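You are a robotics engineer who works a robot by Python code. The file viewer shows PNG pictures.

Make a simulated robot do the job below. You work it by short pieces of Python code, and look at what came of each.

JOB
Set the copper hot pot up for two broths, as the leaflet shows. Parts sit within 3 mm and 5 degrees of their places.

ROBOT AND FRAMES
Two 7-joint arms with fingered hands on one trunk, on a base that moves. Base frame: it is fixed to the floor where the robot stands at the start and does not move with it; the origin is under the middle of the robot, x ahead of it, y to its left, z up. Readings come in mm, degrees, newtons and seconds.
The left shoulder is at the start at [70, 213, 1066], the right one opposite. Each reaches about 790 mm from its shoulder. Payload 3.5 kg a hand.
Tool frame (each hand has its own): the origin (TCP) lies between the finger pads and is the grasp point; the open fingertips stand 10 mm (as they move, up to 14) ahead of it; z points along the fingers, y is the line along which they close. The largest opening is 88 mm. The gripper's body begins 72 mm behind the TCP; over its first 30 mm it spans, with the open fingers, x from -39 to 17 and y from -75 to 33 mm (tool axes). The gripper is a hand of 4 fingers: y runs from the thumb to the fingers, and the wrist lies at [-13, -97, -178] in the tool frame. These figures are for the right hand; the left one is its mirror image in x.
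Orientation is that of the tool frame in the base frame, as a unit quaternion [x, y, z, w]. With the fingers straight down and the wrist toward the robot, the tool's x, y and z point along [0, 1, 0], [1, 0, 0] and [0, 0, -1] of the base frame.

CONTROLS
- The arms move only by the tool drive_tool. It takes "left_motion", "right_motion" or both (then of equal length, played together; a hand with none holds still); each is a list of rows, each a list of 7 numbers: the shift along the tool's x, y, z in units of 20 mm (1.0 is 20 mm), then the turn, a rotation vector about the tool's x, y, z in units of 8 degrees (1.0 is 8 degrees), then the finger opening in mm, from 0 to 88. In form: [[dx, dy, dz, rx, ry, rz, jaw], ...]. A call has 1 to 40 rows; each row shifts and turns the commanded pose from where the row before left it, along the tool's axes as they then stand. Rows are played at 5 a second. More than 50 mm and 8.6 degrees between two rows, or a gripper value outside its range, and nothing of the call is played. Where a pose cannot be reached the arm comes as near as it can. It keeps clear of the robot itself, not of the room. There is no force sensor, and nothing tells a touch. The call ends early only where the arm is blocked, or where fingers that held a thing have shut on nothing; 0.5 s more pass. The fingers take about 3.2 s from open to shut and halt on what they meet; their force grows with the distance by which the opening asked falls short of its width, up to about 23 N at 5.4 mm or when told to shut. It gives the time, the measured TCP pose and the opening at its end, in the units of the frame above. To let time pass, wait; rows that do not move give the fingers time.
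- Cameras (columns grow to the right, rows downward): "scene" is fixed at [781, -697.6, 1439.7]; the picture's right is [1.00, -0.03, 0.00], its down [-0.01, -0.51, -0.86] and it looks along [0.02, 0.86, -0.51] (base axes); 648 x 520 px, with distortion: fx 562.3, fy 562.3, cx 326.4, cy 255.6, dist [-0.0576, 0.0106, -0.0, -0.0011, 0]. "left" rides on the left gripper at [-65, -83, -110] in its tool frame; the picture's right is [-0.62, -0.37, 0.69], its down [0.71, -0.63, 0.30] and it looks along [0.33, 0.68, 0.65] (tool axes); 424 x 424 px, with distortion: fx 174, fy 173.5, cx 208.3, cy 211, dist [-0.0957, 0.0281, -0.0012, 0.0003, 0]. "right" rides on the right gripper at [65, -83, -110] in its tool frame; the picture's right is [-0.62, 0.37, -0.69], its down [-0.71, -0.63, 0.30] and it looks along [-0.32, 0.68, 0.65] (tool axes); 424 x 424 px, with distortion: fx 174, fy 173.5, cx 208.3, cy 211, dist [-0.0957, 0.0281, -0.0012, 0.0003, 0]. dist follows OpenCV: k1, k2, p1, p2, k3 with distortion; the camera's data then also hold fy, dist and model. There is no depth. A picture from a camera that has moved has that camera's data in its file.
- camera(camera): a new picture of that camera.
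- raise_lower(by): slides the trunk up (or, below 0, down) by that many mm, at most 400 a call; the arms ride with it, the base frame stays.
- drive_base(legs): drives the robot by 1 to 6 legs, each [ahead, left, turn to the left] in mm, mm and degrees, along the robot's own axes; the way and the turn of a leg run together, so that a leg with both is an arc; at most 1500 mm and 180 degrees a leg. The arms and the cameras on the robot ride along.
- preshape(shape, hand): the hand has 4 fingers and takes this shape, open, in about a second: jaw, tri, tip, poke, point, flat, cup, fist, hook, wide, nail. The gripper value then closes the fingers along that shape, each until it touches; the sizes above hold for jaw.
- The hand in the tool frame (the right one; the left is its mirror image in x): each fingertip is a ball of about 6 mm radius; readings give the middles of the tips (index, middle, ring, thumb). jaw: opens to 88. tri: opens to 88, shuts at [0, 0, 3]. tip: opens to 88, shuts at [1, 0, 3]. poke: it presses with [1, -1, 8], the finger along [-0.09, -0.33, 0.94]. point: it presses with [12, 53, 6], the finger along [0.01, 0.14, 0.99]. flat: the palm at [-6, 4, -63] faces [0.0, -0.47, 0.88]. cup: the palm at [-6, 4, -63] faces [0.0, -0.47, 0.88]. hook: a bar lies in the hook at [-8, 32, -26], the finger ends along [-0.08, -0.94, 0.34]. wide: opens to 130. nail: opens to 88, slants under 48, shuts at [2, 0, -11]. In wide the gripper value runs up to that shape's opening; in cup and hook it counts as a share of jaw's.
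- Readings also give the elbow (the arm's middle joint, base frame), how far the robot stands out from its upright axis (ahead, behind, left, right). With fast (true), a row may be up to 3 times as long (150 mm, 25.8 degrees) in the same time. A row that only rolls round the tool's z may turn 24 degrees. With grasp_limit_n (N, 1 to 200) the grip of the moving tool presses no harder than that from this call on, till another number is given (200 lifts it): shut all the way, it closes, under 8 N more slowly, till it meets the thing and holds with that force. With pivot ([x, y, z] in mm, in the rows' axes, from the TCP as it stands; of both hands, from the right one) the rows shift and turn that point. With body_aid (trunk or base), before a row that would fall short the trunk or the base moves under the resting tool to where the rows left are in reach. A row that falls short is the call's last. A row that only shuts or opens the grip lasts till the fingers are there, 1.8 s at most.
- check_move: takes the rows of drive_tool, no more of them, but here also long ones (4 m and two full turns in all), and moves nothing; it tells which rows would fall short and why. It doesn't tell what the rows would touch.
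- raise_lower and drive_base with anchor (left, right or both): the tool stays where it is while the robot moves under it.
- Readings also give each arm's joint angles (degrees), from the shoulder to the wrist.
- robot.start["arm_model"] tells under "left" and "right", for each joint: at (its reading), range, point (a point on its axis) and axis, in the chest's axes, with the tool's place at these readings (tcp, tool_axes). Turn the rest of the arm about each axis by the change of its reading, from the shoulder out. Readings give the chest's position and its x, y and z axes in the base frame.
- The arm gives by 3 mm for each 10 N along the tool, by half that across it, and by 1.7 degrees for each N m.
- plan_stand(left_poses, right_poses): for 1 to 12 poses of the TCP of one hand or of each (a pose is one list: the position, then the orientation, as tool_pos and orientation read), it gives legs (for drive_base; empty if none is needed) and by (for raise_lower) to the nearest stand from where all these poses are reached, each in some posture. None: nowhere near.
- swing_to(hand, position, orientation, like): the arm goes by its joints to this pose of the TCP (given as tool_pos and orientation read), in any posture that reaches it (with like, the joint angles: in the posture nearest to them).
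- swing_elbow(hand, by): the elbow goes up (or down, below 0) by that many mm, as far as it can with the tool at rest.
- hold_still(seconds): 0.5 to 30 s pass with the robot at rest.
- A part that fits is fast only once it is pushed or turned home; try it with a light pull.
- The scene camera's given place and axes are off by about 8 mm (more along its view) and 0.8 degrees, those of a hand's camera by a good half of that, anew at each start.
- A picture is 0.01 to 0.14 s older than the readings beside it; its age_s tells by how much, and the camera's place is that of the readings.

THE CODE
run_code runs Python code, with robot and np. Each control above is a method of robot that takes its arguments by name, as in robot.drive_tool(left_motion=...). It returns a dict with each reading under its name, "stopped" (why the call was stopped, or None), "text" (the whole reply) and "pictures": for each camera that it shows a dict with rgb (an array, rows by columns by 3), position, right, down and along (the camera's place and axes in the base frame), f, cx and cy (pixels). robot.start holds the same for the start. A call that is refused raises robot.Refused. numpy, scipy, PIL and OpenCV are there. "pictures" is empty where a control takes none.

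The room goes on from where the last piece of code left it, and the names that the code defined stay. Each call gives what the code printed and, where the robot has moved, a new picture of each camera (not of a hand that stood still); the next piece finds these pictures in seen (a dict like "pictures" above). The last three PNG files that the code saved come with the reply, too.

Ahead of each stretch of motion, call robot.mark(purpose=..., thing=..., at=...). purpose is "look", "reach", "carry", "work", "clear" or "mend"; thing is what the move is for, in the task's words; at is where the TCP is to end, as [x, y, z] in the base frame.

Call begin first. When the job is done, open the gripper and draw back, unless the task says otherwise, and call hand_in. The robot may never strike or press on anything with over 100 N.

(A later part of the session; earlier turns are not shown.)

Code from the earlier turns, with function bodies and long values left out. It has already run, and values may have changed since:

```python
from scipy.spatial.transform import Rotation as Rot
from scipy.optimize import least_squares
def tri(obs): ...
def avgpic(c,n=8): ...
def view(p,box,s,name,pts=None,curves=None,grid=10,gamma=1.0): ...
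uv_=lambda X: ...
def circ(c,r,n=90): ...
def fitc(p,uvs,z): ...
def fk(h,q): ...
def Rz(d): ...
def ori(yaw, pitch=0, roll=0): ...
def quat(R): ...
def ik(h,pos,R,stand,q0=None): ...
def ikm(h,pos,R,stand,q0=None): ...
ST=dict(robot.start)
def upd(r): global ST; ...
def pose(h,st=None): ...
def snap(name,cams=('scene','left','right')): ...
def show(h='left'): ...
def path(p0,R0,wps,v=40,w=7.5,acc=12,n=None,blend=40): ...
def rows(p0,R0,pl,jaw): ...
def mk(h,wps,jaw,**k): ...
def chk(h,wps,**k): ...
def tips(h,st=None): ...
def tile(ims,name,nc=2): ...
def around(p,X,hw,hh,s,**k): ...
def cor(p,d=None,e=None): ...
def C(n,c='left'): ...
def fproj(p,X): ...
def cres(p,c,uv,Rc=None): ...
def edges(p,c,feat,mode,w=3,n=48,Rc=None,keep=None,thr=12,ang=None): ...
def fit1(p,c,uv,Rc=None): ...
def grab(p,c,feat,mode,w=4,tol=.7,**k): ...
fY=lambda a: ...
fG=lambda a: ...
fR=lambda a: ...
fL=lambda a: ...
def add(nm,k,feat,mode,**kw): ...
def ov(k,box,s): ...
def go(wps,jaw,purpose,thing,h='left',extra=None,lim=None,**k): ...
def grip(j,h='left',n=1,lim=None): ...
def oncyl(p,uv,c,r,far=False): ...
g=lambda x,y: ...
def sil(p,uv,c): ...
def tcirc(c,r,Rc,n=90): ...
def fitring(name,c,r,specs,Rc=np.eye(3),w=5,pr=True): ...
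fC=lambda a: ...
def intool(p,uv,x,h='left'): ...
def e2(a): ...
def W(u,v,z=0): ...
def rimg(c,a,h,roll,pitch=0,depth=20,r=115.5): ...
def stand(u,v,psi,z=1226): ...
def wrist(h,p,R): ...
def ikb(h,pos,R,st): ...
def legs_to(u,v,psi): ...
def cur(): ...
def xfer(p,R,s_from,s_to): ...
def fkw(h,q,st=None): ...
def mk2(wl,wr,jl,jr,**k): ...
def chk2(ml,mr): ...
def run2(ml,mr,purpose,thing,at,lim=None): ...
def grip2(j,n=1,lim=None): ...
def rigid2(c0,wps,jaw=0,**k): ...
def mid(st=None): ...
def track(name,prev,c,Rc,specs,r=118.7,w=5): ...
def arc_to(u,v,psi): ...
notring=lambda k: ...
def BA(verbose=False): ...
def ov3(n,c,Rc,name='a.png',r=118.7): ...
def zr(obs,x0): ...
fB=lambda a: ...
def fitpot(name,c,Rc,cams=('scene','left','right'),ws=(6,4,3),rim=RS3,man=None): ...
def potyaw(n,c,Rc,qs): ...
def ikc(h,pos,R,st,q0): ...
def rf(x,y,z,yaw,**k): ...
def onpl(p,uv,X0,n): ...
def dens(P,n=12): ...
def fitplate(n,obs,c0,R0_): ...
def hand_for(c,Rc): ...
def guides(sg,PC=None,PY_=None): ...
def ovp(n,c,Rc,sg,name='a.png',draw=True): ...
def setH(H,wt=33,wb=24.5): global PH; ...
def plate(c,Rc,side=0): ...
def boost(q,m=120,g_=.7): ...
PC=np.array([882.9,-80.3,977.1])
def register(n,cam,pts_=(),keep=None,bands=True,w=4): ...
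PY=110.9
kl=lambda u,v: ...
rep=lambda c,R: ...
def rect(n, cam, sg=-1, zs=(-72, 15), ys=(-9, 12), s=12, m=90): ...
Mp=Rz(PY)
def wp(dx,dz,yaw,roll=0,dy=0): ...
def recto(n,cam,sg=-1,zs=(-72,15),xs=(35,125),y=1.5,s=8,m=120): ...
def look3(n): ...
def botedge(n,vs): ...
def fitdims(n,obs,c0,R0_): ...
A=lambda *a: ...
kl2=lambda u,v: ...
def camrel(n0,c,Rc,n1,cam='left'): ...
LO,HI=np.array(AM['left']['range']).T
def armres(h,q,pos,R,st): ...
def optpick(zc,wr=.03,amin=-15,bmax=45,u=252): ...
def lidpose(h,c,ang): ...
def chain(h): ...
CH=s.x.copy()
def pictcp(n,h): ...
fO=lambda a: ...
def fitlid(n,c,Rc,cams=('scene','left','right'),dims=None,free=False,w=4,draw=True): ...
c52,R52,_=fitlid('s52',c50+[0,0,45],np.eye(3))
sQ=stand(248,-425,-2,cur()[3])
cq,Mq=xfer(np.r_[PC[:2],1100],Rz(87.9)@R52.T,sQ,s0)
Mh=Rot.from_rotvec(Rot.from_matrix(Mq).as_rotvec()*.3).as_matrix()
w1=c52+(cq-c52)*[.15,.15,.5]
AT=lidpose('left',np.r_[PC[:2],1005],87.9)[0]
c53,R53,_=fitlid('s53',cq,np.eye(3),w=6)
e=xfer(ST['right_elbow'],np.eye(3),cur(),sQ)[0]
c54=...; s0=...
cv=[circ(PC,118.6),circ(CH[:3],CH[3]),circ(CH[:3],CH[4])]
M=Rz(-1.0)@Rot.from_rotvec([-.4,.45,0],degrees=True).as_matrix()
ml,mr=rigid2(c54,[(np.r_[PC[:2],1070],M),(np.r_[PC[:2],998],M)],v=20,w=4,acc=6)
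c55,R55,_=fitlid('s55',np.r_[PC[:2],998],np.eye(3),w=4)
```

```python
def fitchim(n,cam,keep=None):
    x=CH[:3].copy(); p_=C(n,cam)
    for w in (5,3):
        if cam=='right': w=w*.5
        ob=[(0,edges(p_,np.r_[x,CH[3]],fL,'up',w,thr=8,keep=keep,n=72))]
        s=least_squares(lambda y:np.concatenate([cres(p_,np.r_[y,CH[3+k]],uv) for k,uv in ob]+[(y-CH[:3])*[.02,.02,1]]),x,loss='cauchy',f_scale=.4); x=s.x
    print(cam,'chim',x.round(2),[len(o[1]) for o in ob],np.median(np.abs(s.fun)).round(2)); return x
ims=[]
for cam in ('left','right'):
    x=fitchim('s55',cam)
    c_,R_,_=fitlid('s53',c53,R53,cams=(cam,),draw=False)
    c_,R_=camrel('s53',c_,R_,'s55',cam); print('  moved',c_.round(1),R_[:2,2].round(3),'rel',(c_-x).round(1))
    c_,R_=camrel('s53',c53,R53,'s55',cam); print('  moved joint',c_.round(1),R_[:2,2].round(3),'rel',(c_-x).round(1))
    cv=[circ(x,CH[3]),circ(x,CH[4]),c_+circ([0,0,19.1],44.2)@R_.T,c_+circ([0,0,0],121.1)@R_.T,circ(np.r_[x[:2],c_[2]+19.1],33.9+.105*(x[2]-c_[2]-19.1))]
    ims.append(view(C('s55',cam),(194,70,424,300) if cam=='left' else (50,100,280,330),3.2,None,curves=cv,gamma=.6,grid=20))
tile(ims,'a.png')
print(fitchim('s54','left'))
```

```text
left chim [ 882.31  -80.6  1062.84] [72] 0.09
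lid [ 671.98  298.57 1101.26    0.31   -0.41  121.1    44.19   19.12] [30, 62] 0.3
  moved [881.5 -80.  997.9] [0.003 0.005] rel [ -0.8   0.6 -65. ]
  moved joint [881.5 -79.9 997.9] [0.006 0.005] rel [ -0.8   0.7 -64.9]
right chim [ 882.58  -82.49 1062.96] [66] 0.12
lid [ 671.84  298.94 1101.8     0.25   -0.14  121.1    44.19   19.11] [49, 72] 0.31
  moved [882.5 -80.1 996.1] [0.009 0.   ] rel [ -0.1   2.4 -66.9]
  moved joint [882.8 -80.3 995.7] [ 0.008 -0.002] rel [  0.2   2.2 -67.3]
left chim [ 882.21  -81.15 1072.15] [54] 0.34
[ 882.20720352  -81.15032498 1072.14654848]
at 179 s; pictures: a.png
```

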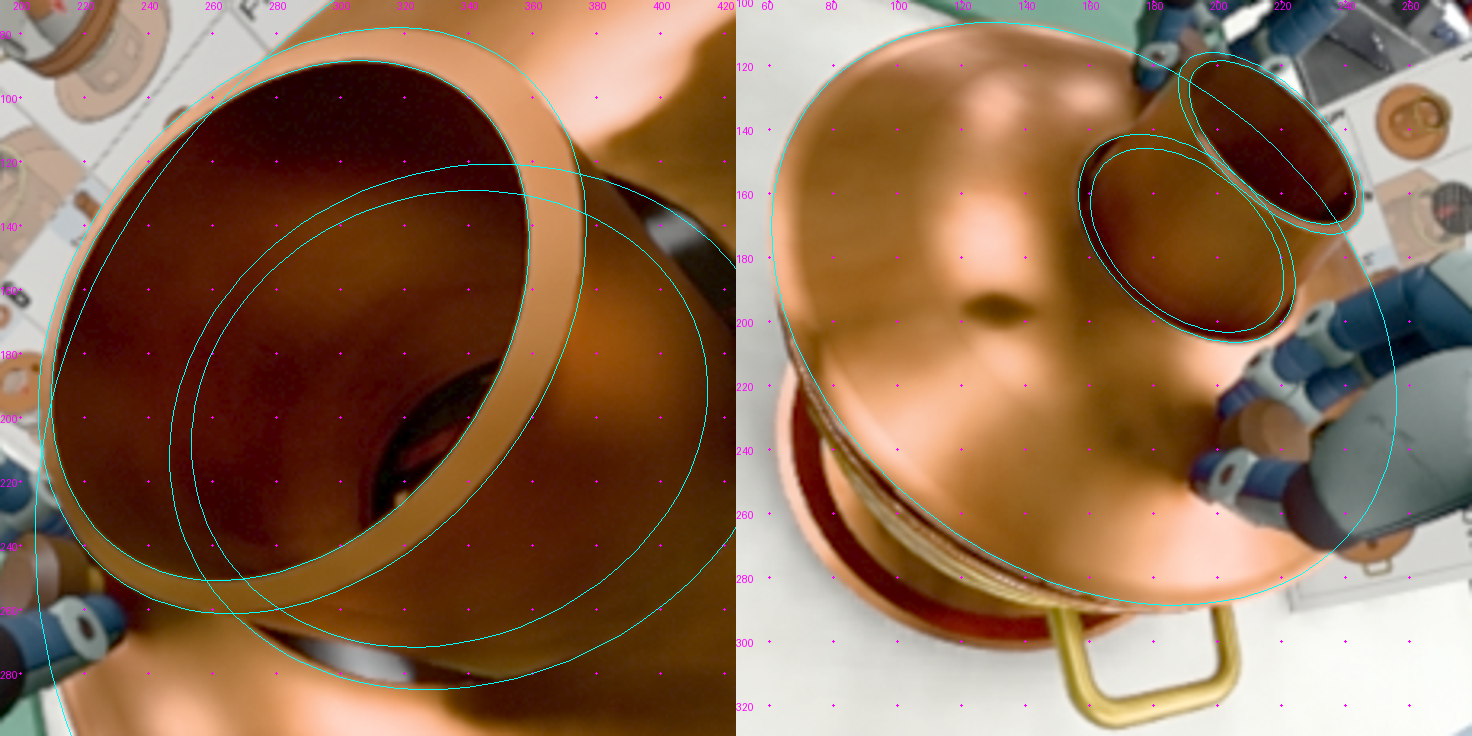

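```python
ml,mr=rigid2(c55,[(c55+[.6,-1.1,-7],np.eye(3)),(c55+[.6,-1.1,-17],np.eye(3))],v=6,acc=4)
run2(ml,mr,'carry','lid',pose('left')[0]+[.6,-1.1,-17])
snap('s56')
ims=[]
for cam in ('left','right'):
    x=fitchim('s56',cam)
    c_,R_=camrel('s53',c53,R53,'s56',cam); print('  moved joint',c_.round(1),R_[:2,2].round(3),'rel',(c_-x).round(1))
    cv=[circ(x,CH[3]),circ(x,CH[4]),c_+circ([0,0,19.1],44.2)@R_.T,c_+circ([0,0,0],121.1)@R_.T]
    ims.append(view(C('s56',cam),(170,90,424,424) if cam=='left' else (50,80,280,330),3,None,curves=cv,gamma=.6,grid=20))
tile(ims,'b.png')
c56,R56,_=fitlid('s56',c55+[0,0,-17],np.eye(3),w=4,draw=False); print(c56-PC)
```

```text
left [ 855.5   -6.7 1003.6] yaw,pitch,roll [41.47  1.    9.51] w 12.1 q [124.9, -2.3, 45.0, 100.4, 64.2, 3.8, 21.6] t 180.6
right [ 910.4 -156.  1004. ] yaw,pitch,roll [73.45  0.28 10.83] w 12.8 q [114.8, 32.3, 50.8, 98.5, 22.0, -14.1, -63.2] t 180.6
left chim [ 882.64  -80.01 1061.94] [72] 0.06
  moved joint [883.  -78.9 979.2] [0.007 0.004] rel [  0.3   1.1 -82.8]
right chim [ 882.89  -81.68 1063.48] [68] 0.17
  moved joint [882.8 -80.2 979. ] [0.006 0.001] rel [ -0.1   1.5 -84.5]
lid [883.36 -80.73 979.22   0.08  -0.37 121.1   44.2   19.12] [11, 5, 36, 4] 0.28
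[ 0.46238104 -0.43177268  2.11677721]
at 181 s; pictures: scene, right, left, b.png
```

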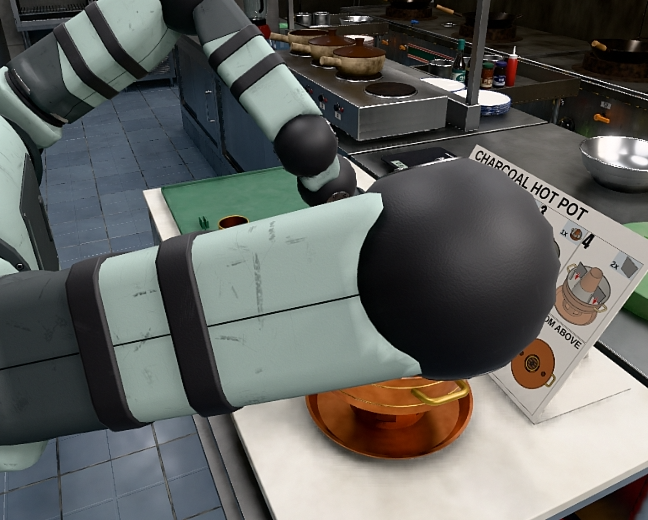

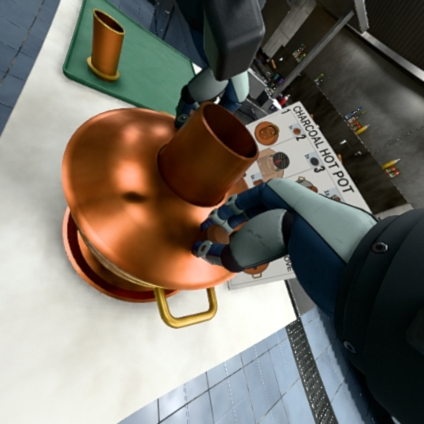

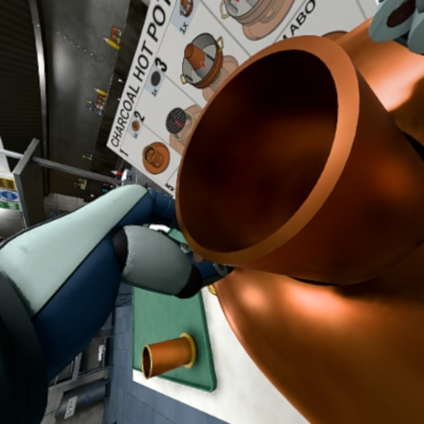

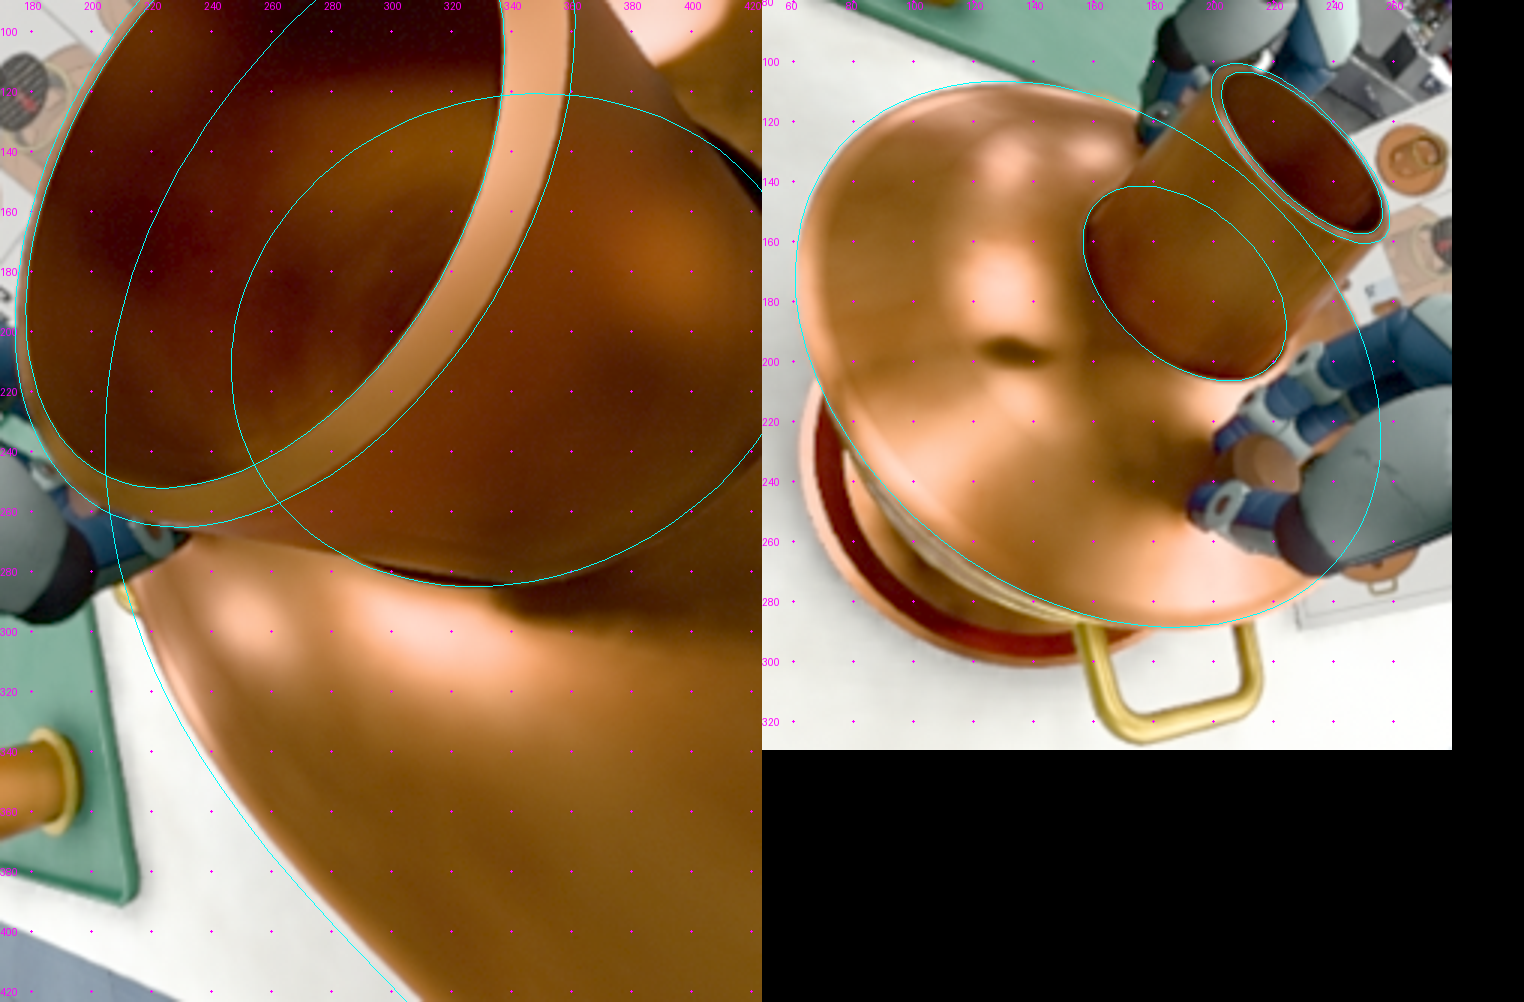

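```python
for cam,ang in (('right',np.arange(130,320,15)),('left',np.arange(120,200,10))):
    out=[]
    for n in ('s54','s55','s56'):
        c_,R_=camrel('s53',c53,R53,n,cam); p_=C(n,cam); row=[]
        for a_ in ang:
            uv=edges(p_,np.r_[c_,121.1],lambda a:a[...,0]-a[...,1],'down',5,Rc=Rot.align_vectors([R_[:,2]],[[0,0,1]])[0].as_matrix(),ang=[a_],thr=8)
            row.append(cres(p_,np.r_[c_,121.1],uv,R_)[0] if len(uv) else np.nan)
        print(cam,n,np.round(row,1))
tile([view(C(n,'scene'),(330,355,490,425),4.5,None,gamma=.7,grid=20,curves=[circ(PC,118.6),circ(PC+[0,0,2.1],121.1)]) for n in ('s55','s56')]+[view(C(n,'right'),(60,180,240,300),4,None,gamma=.7,grid=20) for n in ('s55','s56')],'a.png')
```

```text
right s54 [-0.2  0.1  0.2 -0.   0.2 -0.1 -0.3  4.1 -0.5 -0.8 -0.3 -0.9 -1. ]
right s55 [-0.3 -0.2  0.1 -0.2 -0.6 -0.7 -0.9  0.4 -0.6  nan -3.1 -0.8 -1.1]
right s56 [ 0.2  0.7  1.3  1.1  1.2  0.7 -0.   0.5 -0.   nan -4.1 -1.3 -1.6]
left s54 [nan 0.6 1.  0.8 1.5 1.7 nan nan]
left s55 [2.1 1.7 1.8 2.2 2.5 3.1 nan nan]
left s56 [2.7 1.9 2.1 2.4 2.6 3.2 nan nan]
at 181 s; pictures: a.png
```

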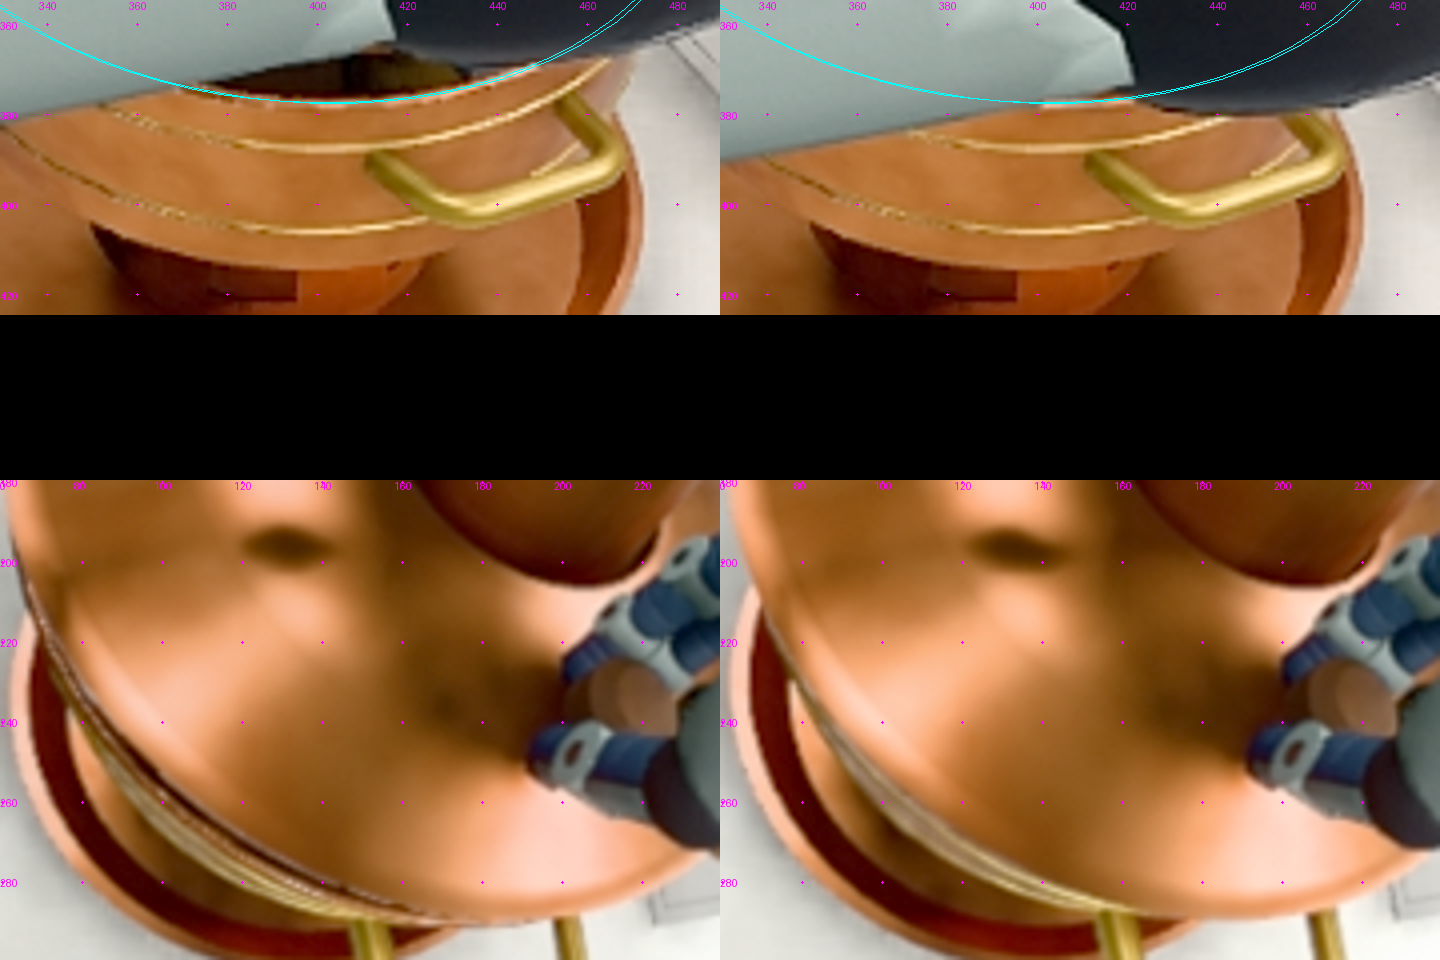

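```python
SC=np.array([781,-697.6,1439.7]); s0=cur()
def simarm(h,wps,step=2):
    p,R=pose(h); q=np.array(ST[h+'_joint angles'],float); x,y,hd,zc=s0; out=[]
    for p_,R_ in path(p,R,wps):
        pt=Rz(-hd)@(p_-[x,y,zc])-[2.8,0,0]; Rl=Rz(-hd)@R_; q0=q.copy()
        def f(q):
            a,b,_=fk(h,q); return np.r_[(a-pt)*.1,Rot.from_matrix(b@Rl.T).as_rotvec()*20,(q-q0)*.002]
        q=least_squares(f,np.clip(q0,LO+.1,HI-.1),bounds=(LO,HI),max_nfev=20).x
        out.append((q,np.array(fk(h,q)[2])@Rz(hd).T+[x,y,zc]))
    return out
def occl(P,X):
    pts=np.r_[np.linspace(P[1],P[3],10),np.linspace(P[3],P[5],10)]; d=(X-SC)/np.linalg.norm(X-SC); r=pts-SC
    return np.linalg.norm(r-np.outer(r@d,d),axis=1).min()
pr_,Rr_=pose('right'); print(uv_(ST['right_elbow']))
for x,y,z,yaw,pit,rol in ((430,-270,1050,45,0,0),(430,-270,920,30,0,0),(430,-260,1000,45,30,0),(400,-240,940,45,30,0),(380,-230,960,40,40,10),(350,-200,920,40,30,10),(380,-250,900,25,30,0)):
    p_,R_=rf(x,y,z,yaw,pitch=pit,roll=rol)
    o=simarm('right',[(pr_+[0,0,45],Rr_),(np.r_[pr_[:2]*.3+p_[:2]*.7,1040],R_),(p_,R_)])
    print((x,y,z,yaw,pit),o[-1][0].round(),uv_(o[-1][1][3]).round(),'cam',round(min(np.linalg.norm(P[3]-SC) for q,P in o)),'occl',round(occl(o[-1][1],CH[:3])),round(occl(o[-1][1],PC+[0,-120,0])))
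```

```text
[ 564.2 -785.3 1323.7]
(430, -270, 1050, 45, 0) [147.  74.  37. 122.  47. -12. -85.] [ 385. -923. 1298.] cam 123 occl 80 32
(430, -270, 920, 30, 0) [122.  71.  31. 123.  24.  14. -82.] [ 417. -920. 1265.] cam 124 occl 148 93
(430, -260, 1000, 45, 30) [ 119.   97.   41.  124.   13.  -11. -111.] [ 305. -938. 1199.] cam 153 occl 202 135
(400, -240, 940, 45, 30) [ 110.   93.   30.  125.   -6.   -8. -118.] [ 321. -939. 1204.] cam 151 occl 243 177
(380, -230, 960, 40, 40) [ 104.   96.   29.  124.  -16.  -19. -115.] [ 304. -938. 1200.] cam 160 occl 254 204
(350, -200, 920, 40, 30) [ 102.   89.   24.  130.  -16.   -6. -118.] [ 331. -939. 1205.] cam 154 occl 238 203
(380, -250, 900, 25, 30) [  95.   79.   14.  130.  -48.   14. -124.] [ 376. -933. 1205.] cam 145 occl 214 191
at 181 s; pictures: none, as the robot has not moved
```

```python
pk,Rk=rf(420,-260,1030,42)
robot.mark(purpose='clear',thing='lid',at=[float(round(a,1)) for a in pk])
grip2(38,1)
r=upd(robot.swing_elbow(hand='right',by=-190)); print(r['stopped'],uv_(ST['right_elbow'])); show('right')
snap('s57')
c57,R57,_=fitlid('s57',c56,np.eye(3),w=4); print(c57-PC)
s0=cur(); pr_,Rr_=pose('right')
o=simarm('right',[(pr_+[0,0,45],Rr_),(pk,Rk)])
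print(o[-1][0].round(),uv_(o[-1][1][3]).round(),'cam',round(min(np.linalg.norm(P[3]-SC) for q,P in o)),'occl',round(occl(o[-1][1],CH[:3])),round(occl(o[-1][1],PC+[0,-120,0])))
```

```text
left [ 854.6   -4.5 1004.1] yaw,pitch,roll [41.43  0.9   9.73] w 40.7 q [124.8, -2.3, 44.9, 100.2, 64.1, 3.7, 21.3] t 182.3
[[-5.1, 25.6, 2.9], [10.0, 25.0, 2.7], [23.2, 24.1, -0.2], [0.7, -29.1, 2.2]]
right [ 910.9 -155.1 1005.7] yaw,pitch,roll [73.43  0.52 10.75] w 38.0 q [114.8, 32.1, 50.9, 98.2, 21.9, -14.3, -63.1] t 182.3
[[4.7, 23.7, 2.5], [-9.7, 23.6, 2.5], [-23.2, 25.1, -0.2], [-0.8, -25.6, 2.1]]
None [ 570.6 -773.7 1135.9]
right [ 911.4 -155.5 1006.1] yaw,pitch,roll [73.31  0.63 10.76] w 38.8 q [65.0, 29.2, 134.9, 88.4, 81.8, 12.7, -93.1] t 184.5
lid [882.67 -81.7  980.15   0.31  -0.87 121.1   44.2   19.12] [17, 6, 11, 5, 35, 2] 0.3
[-0.23016051 -1.39833018  3.05031352]
[ 52.  75. 145. 125.  73.   0. -86.] [ 401. -925. 1189.] cam 255 occl 84 29
at 185 s; pictures: scene, right, left, a.png
```

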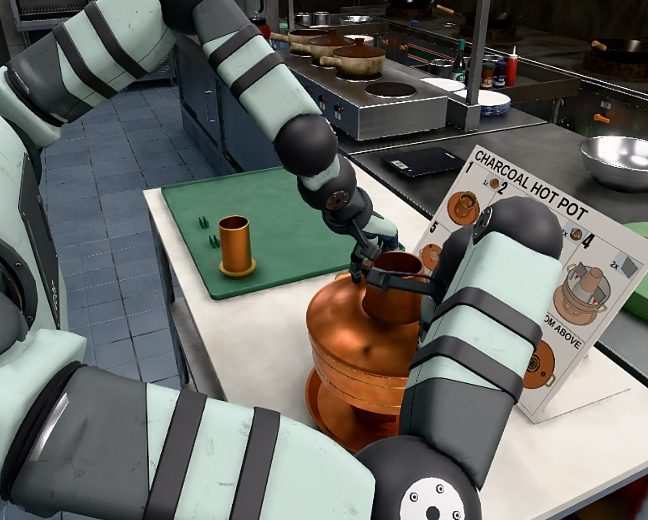

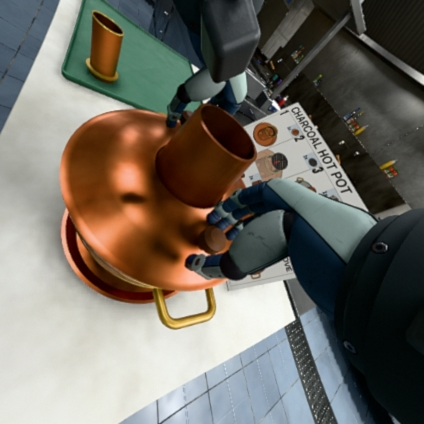

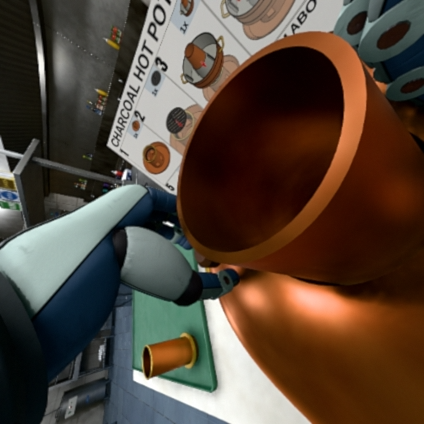

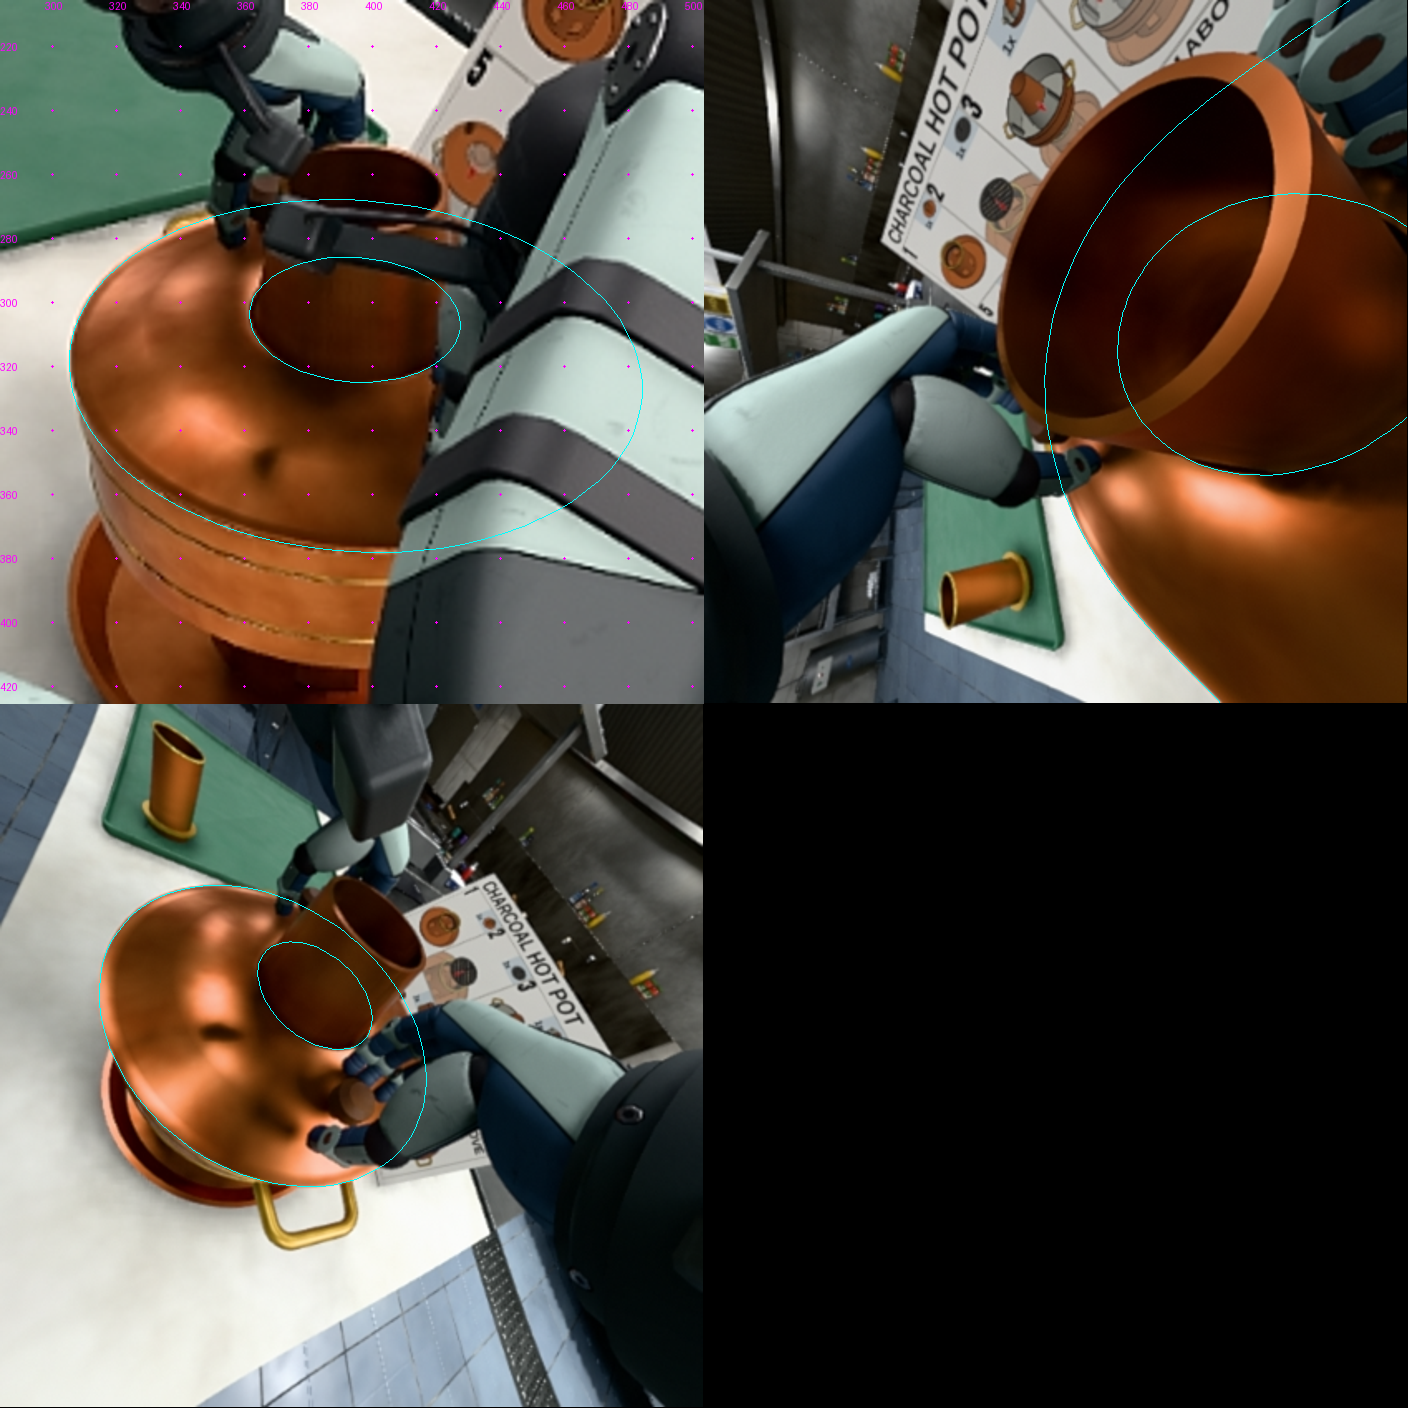

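```python
for x,y,z,yaw,pit,rol in ((420,-240,980,42,20,10),(400,-220,990,45,30,10),(400,-240,950,45,30,0),(380,-200,1000,45,35,10),(370,-190,980,40,30,15),(420,-250,930,40,10,10)):
    p_,R_=rf(x,y,z,yaw,pitch=pit,roll=rol)
    wr=[(pr_+[0,0,50],Rr_),(np.r_[pr_[:2]*.3+p_[:2]*.7,1045],R_),(p_,R_)]
    o=simarm('right',wr); cam_=p_+R_@[65,-83,-110]; d=CH[:3]-cam_
    print((x,y,z,yaw,pit),o[-1][0].round(),uv_(o[-1][1][3]).round(),'cam',round(min(np.linalg.norm(P[3]-SC) for q,P in o)),'occl',round(occl(o[-1][1],CH[:3])),round(occl(o[-1][1],PC+[0,-120,0])),'view',round(np.degrees(np.arccos(d@R_@[-.32,.68,.65]/np.linalg.norm(d)))),round(np.linalg.norm(d)),'r',round(np.linalg.norm((p_-PC)[:2])),chk('right',wr))
PT=np.array([614.2,278.9,938.1])
for n in ('s48','s49','s52'):
    fitring(n,PT,29,[(c,fB,'ridge',{}) for c in ('scene','right')],w=3)
pl_,Rl_=pose('left')
for yaw in (30,45,60):
    Rg=ori(yaw); pg=PT-Rg@[4.5,0,-20]; Rp=ori(20); pp=np.r_[CH[:2],1062.8+98]-Rp@[4.5,0,-20]
    w_=[(pl_+[0,0,50],Rl_),(pg+[0,0,110],Rg),(pg,Rg),(pg+[30,-50,260],Rg),(pp+[0,0,45],Rp),(pp,Rp)]
    o=simarm('left',w_); Q=np.array([q for q,P in o]); print(yaw,Q.min(0).round(),Q.max(0).round(),chk('left',w_))
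```

```text
(420, -240, 980, 42, 20) [ 22.  88. 140. 122.  21. -10. -99.] [ 342. -938. 1212.] cam 249 occl 187 117 view 35 375 r 276 every row is in reach
(400, -220, 990, 45, 30) [  14.   94.  135.  126.    1.  -15. -104.] [ 331. -940. 1232.] cam 235 occl 204 135 view 25 388 r 267 every row is in reach
(400, -240, 950, 45, 30) [  10.   93.  127.  126.  -10.   -7. -116.] [ 330. -940. 1224.] cam 240 occl 229 170 view 32 401 r 285 every row is in reach
(380, -200, 1000, 45, 35) [  10.   96.  131.  131.  -11.  -13. -107.] [ 328. -940. 1242.] cam 228 occl 209 142 view 19 392 r 260 every row is in reach
(370, -190, 980, 40, 30) [  10.   94.  131.  133.   -6.   -8. -104.] [ 330. -940. 1230.] cam 237 occl 214 144 view 23 386 r 258 every row is in reach
(420, -250, 930, 40, 10) [  23.   79.  142.  117.   37.   -3. -101.] [ 360. -931. 1172.] cam 280 occl 202 127 view 48 366 r 286 every row is in reach
ring [614.06 279.1  938.14   0.39   0.3 ] [31, 34] med res 0.05
ring [613.44 292.71 931.18   1.53  -1.91] [25, 3] med res 0.09
ring [614.58 278.44 938.52   0.83  -1.91] [27, 21] med res 0.16
30 [125.  -2.  12.  96.  52. -11. -82.] [170. 114.  62. 128.  82.  28.  20.] every row is in reach
45 [125.  -2.  13.  96.  56. -12. -58.] [170. 106.  60. 128.  81.  37.  20.] left hand would fall short: row 5, 6 (row 5: the arm would meet the robot's body; short by 280.0 mm and 18.0 degrees; another posture of the arm reaches the last pose; with body_aid the robot looks for a place from which the rows are in reach)
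60 [125.  -2.   4.  97.  48. -14. -19.] [170.  71.  56. 127.  78.  33.  21.] every row is in reach
at 185 s; pictures: scene
```

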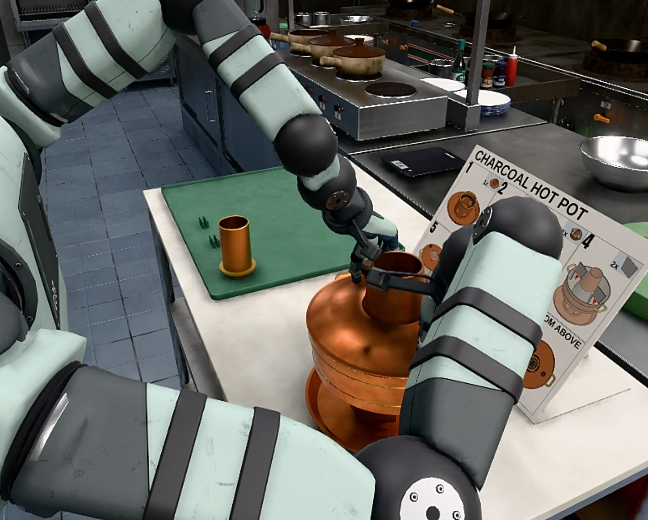

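```python
for yaw,yp in ((0,0),(15,10),(30,20),(60,30),(85,40),(100,45)):
    Rg=ori(yaw); pg=PT-Rg@[4.5,0,-20]; Rp=ori(yp); pp=np.r_[CH[:2],1062.8+98]-Rp@[4.5,0,-20]
    w_=[(pl_+[0,0,45],Rl_),(W(770,-150,1030),ori((yaw+41)/2,0,4)),(pg+[0,0,75],Rg),(pg,Rg),(pg+[5,0,50],Rg),(W(790,-150,1110),ori((yaw+yp)/2)),(W(790,-320,1190),Rp),(pp+[0,0,45],Rp),(pp,Rp)]
    o=simarm('left',w_); Q=np.array([q for q,P in o]); print(yaw,Q.min(0).round(),Q.max(0).round(),Q[-1].round(),chk('left',w_))
```

```text
0 [ 125.   -2.   10.   98.   35.  -14. -112.] [165. 108.  59. 118.  68.  14.  20.] [136.  14.  58. 101.  46.  -6. -22.] every row is in reach
15 [125.  -2.   9.  97.  39. -12. -99.] [170. 112.  59. 120.  70.  16.  20.] [137.  10.  58. 100.  52.  -6. -11.] every row is in reach
30 [125.  -3. -27.  98.  12. -20. -58.] [170.  70.  46. 122.  65.  19.  20.] [149.  -3.  41. 101.  36. -13.   9.] every row is in reach
60 [125.  -2.   2.  93.  44. -17. -18.] [157.  68.  53. 123.  65.  33.  20.] [141.  -1.  53.  96.  56. -12.  11.] every row is in reach
85 [125.  -5.  14.  89.  59. -20.   7.] [147.  50.  54. 119.  65.  26.  27.] [140.  -5.  54.  91.  63. -15.  18.] every row is in reach
100 [125.  -7.  18.  86.  64. -21.  12.] [146.  44.  54. 114.  71.  17.  44.] [139.  -7.  54.  88.  66. -16.  21.] every row is in reach
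at 185 s; pictures: scene
```

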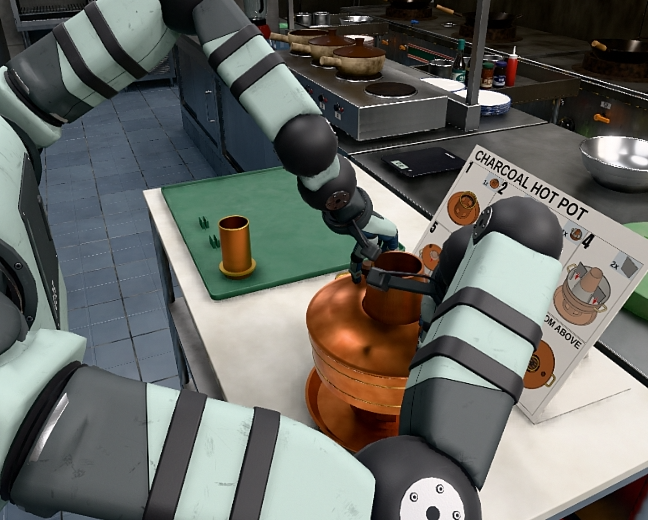

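```python
PT=np.array([614.1,279.0,938.1]); Rg=ori(75); pg=PT-Rg@[4.5,0,-20]
pk,Rk=rf(420,-245,950,42,pitch=18,roll=10)
wl=[(pl_+[0,0,60],Rl_),(W(760,-150,1045),ori(60,0,4)),(pg+[0,0,95],Rg),(pg+[0,0,45],Rg)]
wr=[(pr_+[0,0,60],Rr_),(np.r_[pr_[:2]*.25+pk[:2]*.75,1045],Rk),(pk,Rk)]
n=len(mk2(wl,wr,0,0)[0]); jl=np.clip(np.linspace(25,110,n),40,84)
ml,mr=mk2(wl,wr,jl,38); print(n)
run2(ml,mr,'reach','pipe',pg)
snap('s58')
c58,R58,_=fitlid('s58',c57,np.eye(3),cams=('scene','right'),w=4); print(c58-PC)
fitring('s58',PT,29,[(c,fB,'ridge',{}) for c in ('scene','left')],w=3)
fitring('s58',PT,29,[(c,fB,'ridge',{}) for c in ('left',)],w=3)
```

```text
16
left [619.1 277.9 962.2] yaw,pitch,roll [74.71 -0.11 -0.02] w 79.4 q [143.5, 59.5, 12.5, 120.5, 60.0, 29.0, 9.5] t 188.3
right [ 881.5 -358.1  946.5] yaw,pitch,roll [64.4  17.48 10.18] w 38.8 q [46.3, 86.8, 110.4, 120.4, 19.6, -8.7, -101.5] t 188.3
lid [883.03 -78.79 977.78   0.91   0.05 121.1   44.19  19.12] [34, 14, 9] 0.28
[0.12717055 1.50666528 0.67668182]
ring [615.07 281.31 936.89   0.51  -0.18] [19, 31] med res 0.13
ring [614.56 282.17 935.36   0.88   1.11] [31] med res 0.05
at 188 s; pictures: scene, right, left, a.png
```

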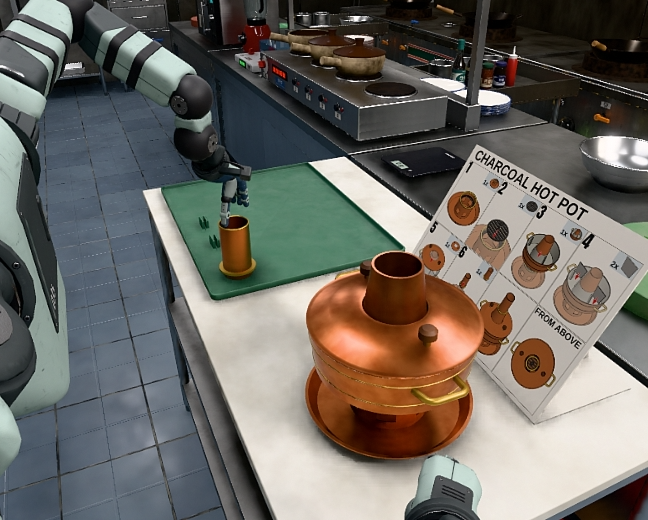

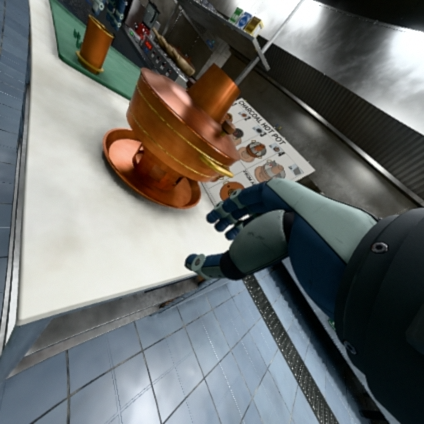

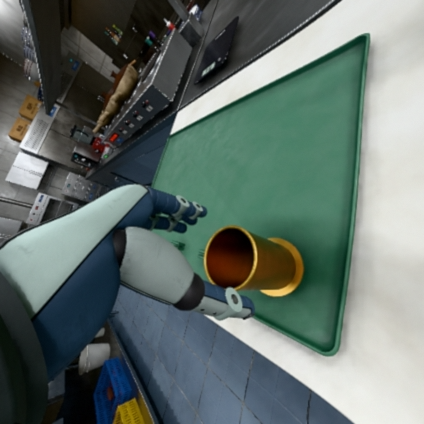

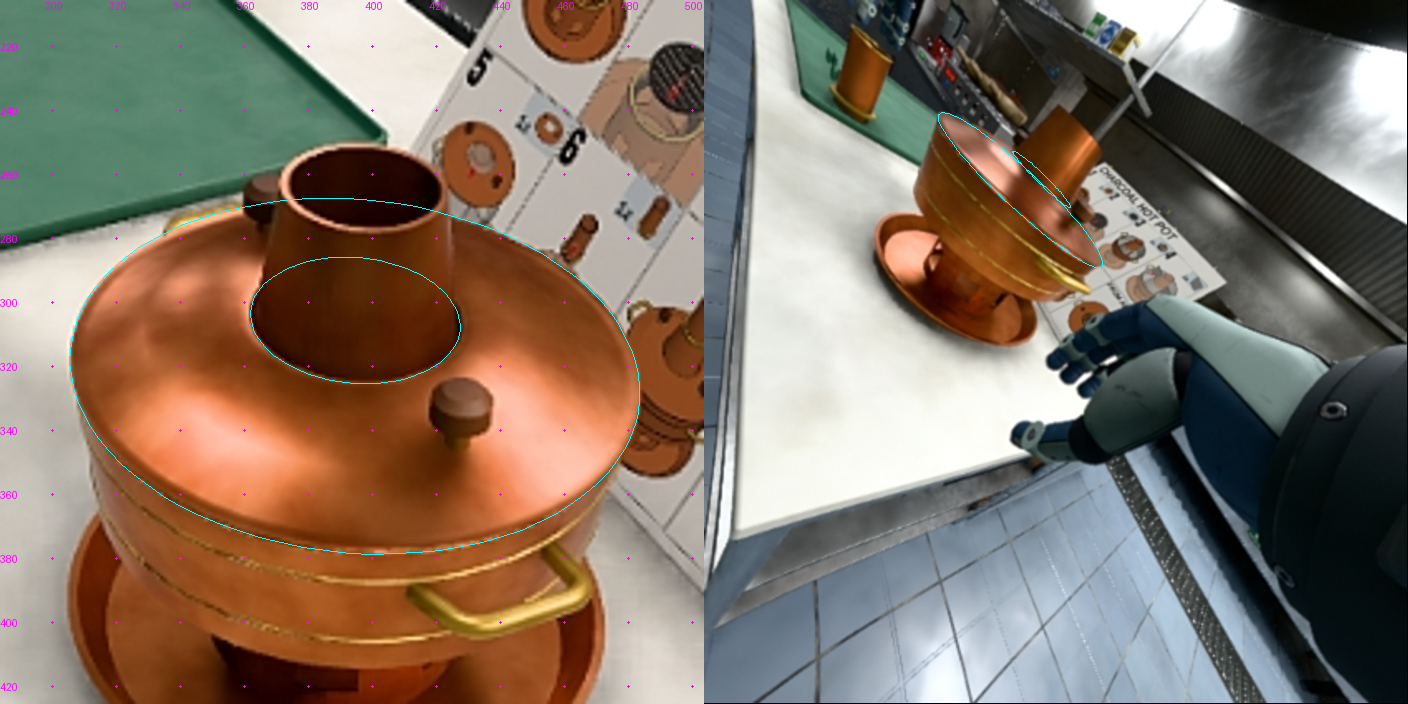

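```python
zk=979.5+37
cv=[circ(np.r_[PC[:2],zk-dz]+sg*82*e2(PY),11.3) for sg in (-1,1) for dz in (2,13)]+[np.array([PC+Mp@[-155,y,-16] for y in (-3,0,3)]),np.array([PC+Mp@[x,0,-16] for x in (-120,-170)])]
im1=view(C('s58','scene'),(325,245,485,415),5,None,curves=cv,grid=20)
cv=[circ(PT,29),circ(np.r_[PT[:2],840],38),circ(np.r_[PT[:2],823],28)]
tile([im1,around(C('s58','left'),PT-[0,0,45],62,62,6,curves=cv,gamma=.7),around(C('s58','scene'),PT-[0,0,55],42,42,9,curves=cv,gamma=.7),around(C('s49','right'),PT-[0,0,75],62,62,6,curves=cv,gamma=.7)],'a.png')
print(ST['left_fingertips'],pictcp('s58','left')-pose('left')[0])
```

```text
[[-5.1, 44.7, 4.2], [8.5, 46.4, 3.3], [23.4, 48.1, 0.6], [0.0, -48.0, 2.0]] [ 0.75513953  1.08303211 -0.78161759]
at 188 s; pictures: a.png
```

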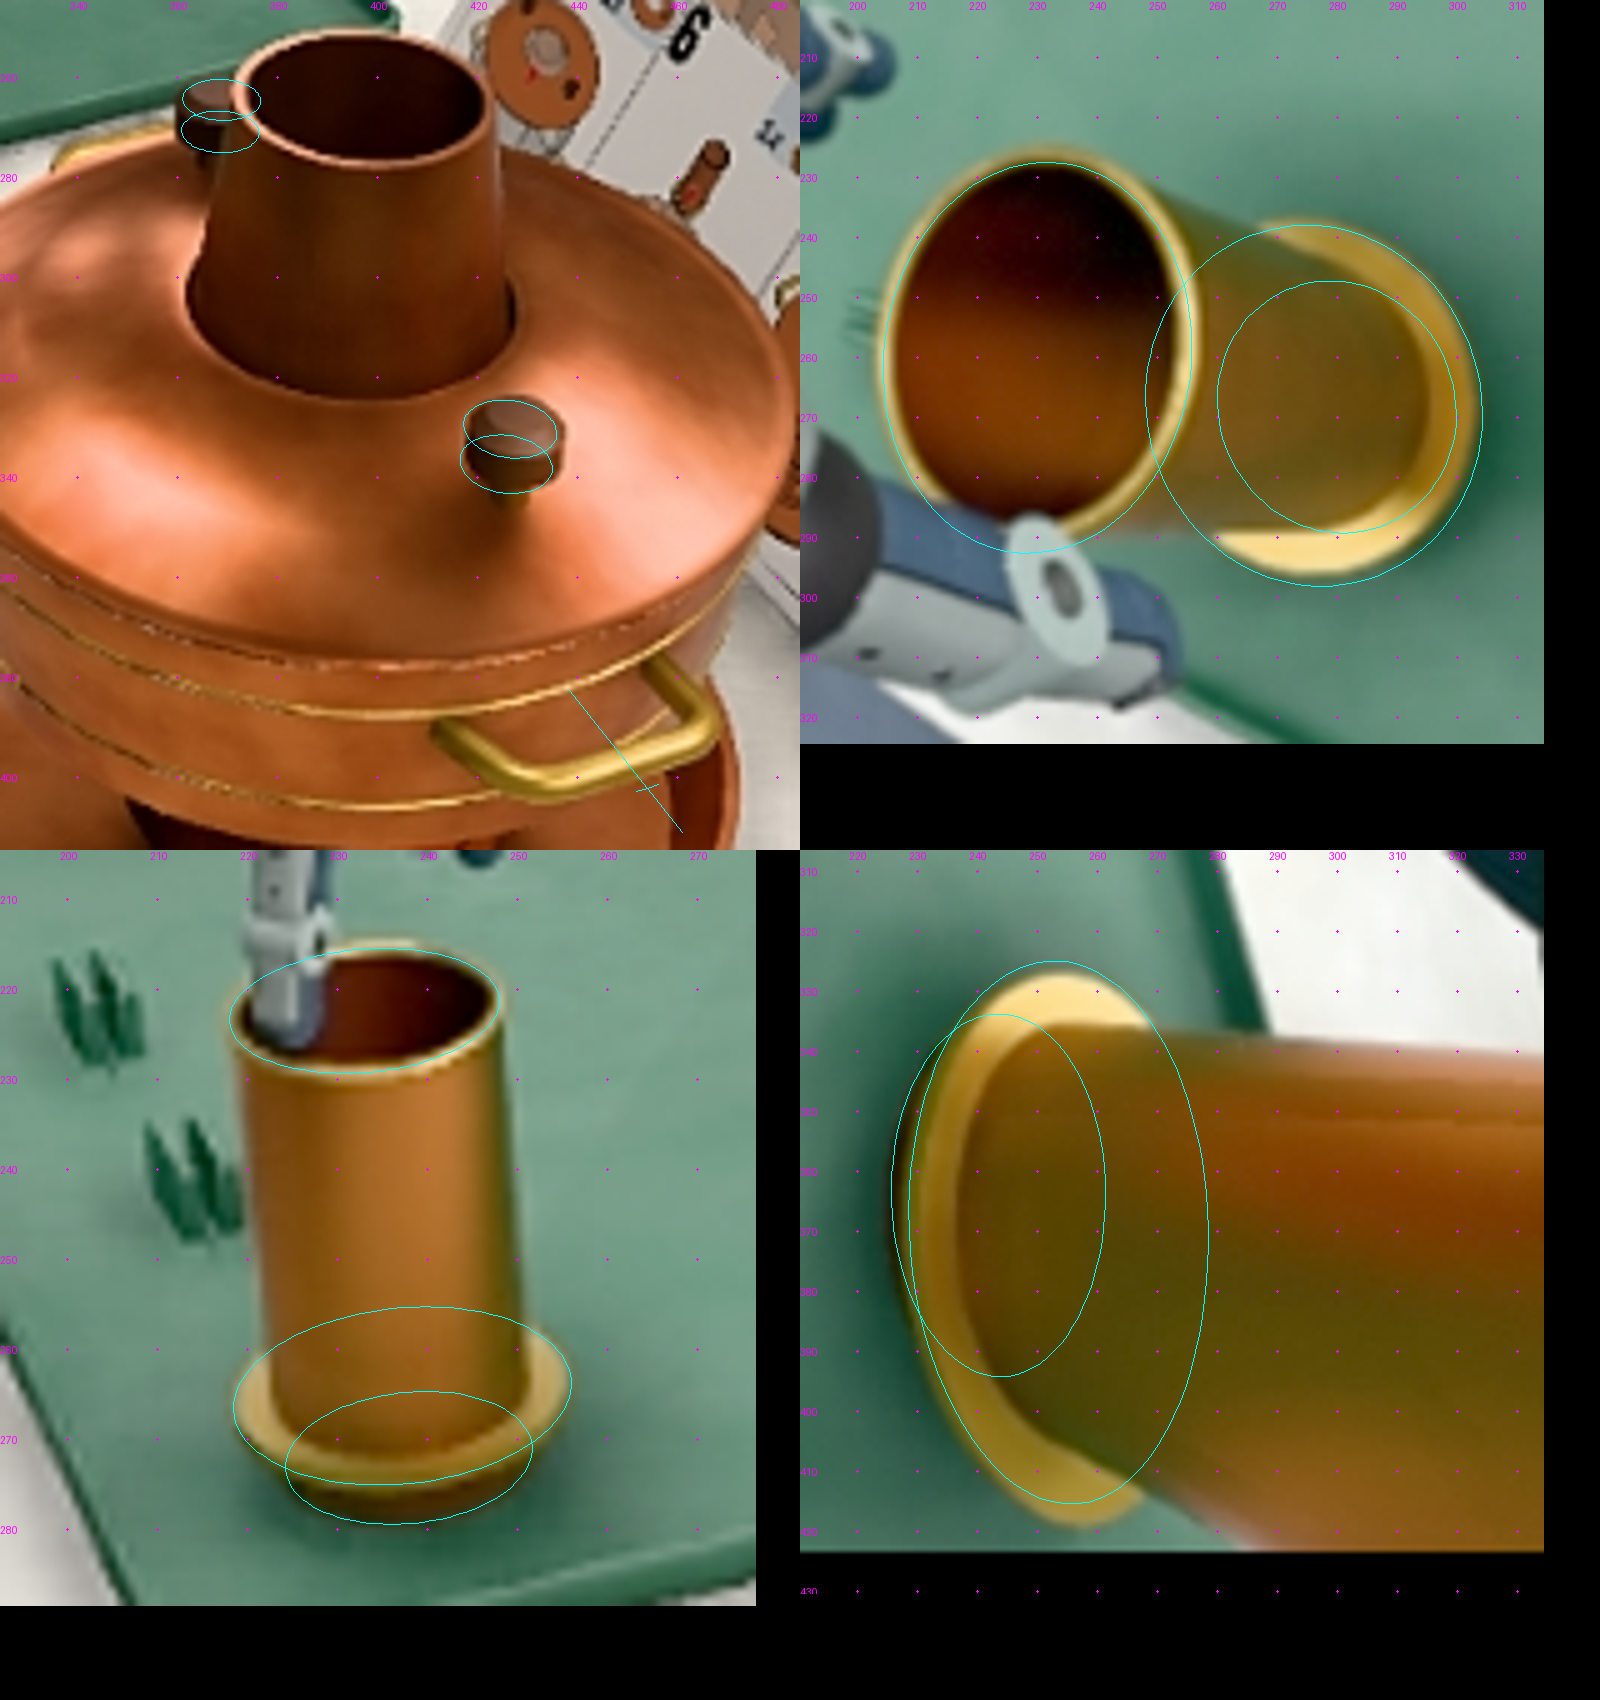

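```python
go([(pg+[.2,1,-1],Rg)],78,'reach','pipe',v=25)
grip(0,lim=15)
snap('s59',('scene','left'))
c59,R59=fitring('s59',PT,29,[(c,fB,'ridge',{}) for c in ('scene','left')],w=3)
cv=[circ(PT,29),circ(np.r_[PT[:2],840],38),circ(np.r_[PT[:2],823],28)]
tile([around(C('s59','left'),PT-[0,0,45],70,70,5,curves=cv,gamma=.7),around(C('s59','scene'),PT-[0,0,40],50,50,7,curves=cv,gamma=.7)],'a.png')
```

```text
left [619.2 278.8 917. ] yaw,pitch,roll [75.18 -0.11 -0.01] w 79.9 q [132.5, 58.4, 13.4, 116.7, 52.6, 33.6, 9.4] t 189.6
["left joints allow a turn about the tool's z of: [250.0, -190.0]"]
left [618.9 279.1 916.5] yaw,pitch,roll [75.18 -0.11 -0.01] w 56.7 q [132.3, 58.2, 13.6, 116.8, 52.8, 33.5, 9.8] t 192.1
[[-4.4, 36.2, 4.8], [10.3, 34.2, 3.5], [23.6, 32.1, 0.3], [-1.1, -30.4, 3.2]]
ring [616.15 283.97 936.87   0.01   0.37] [15, 20] med res 0.1
at 192 s; pictures: scene, left, a.png
```

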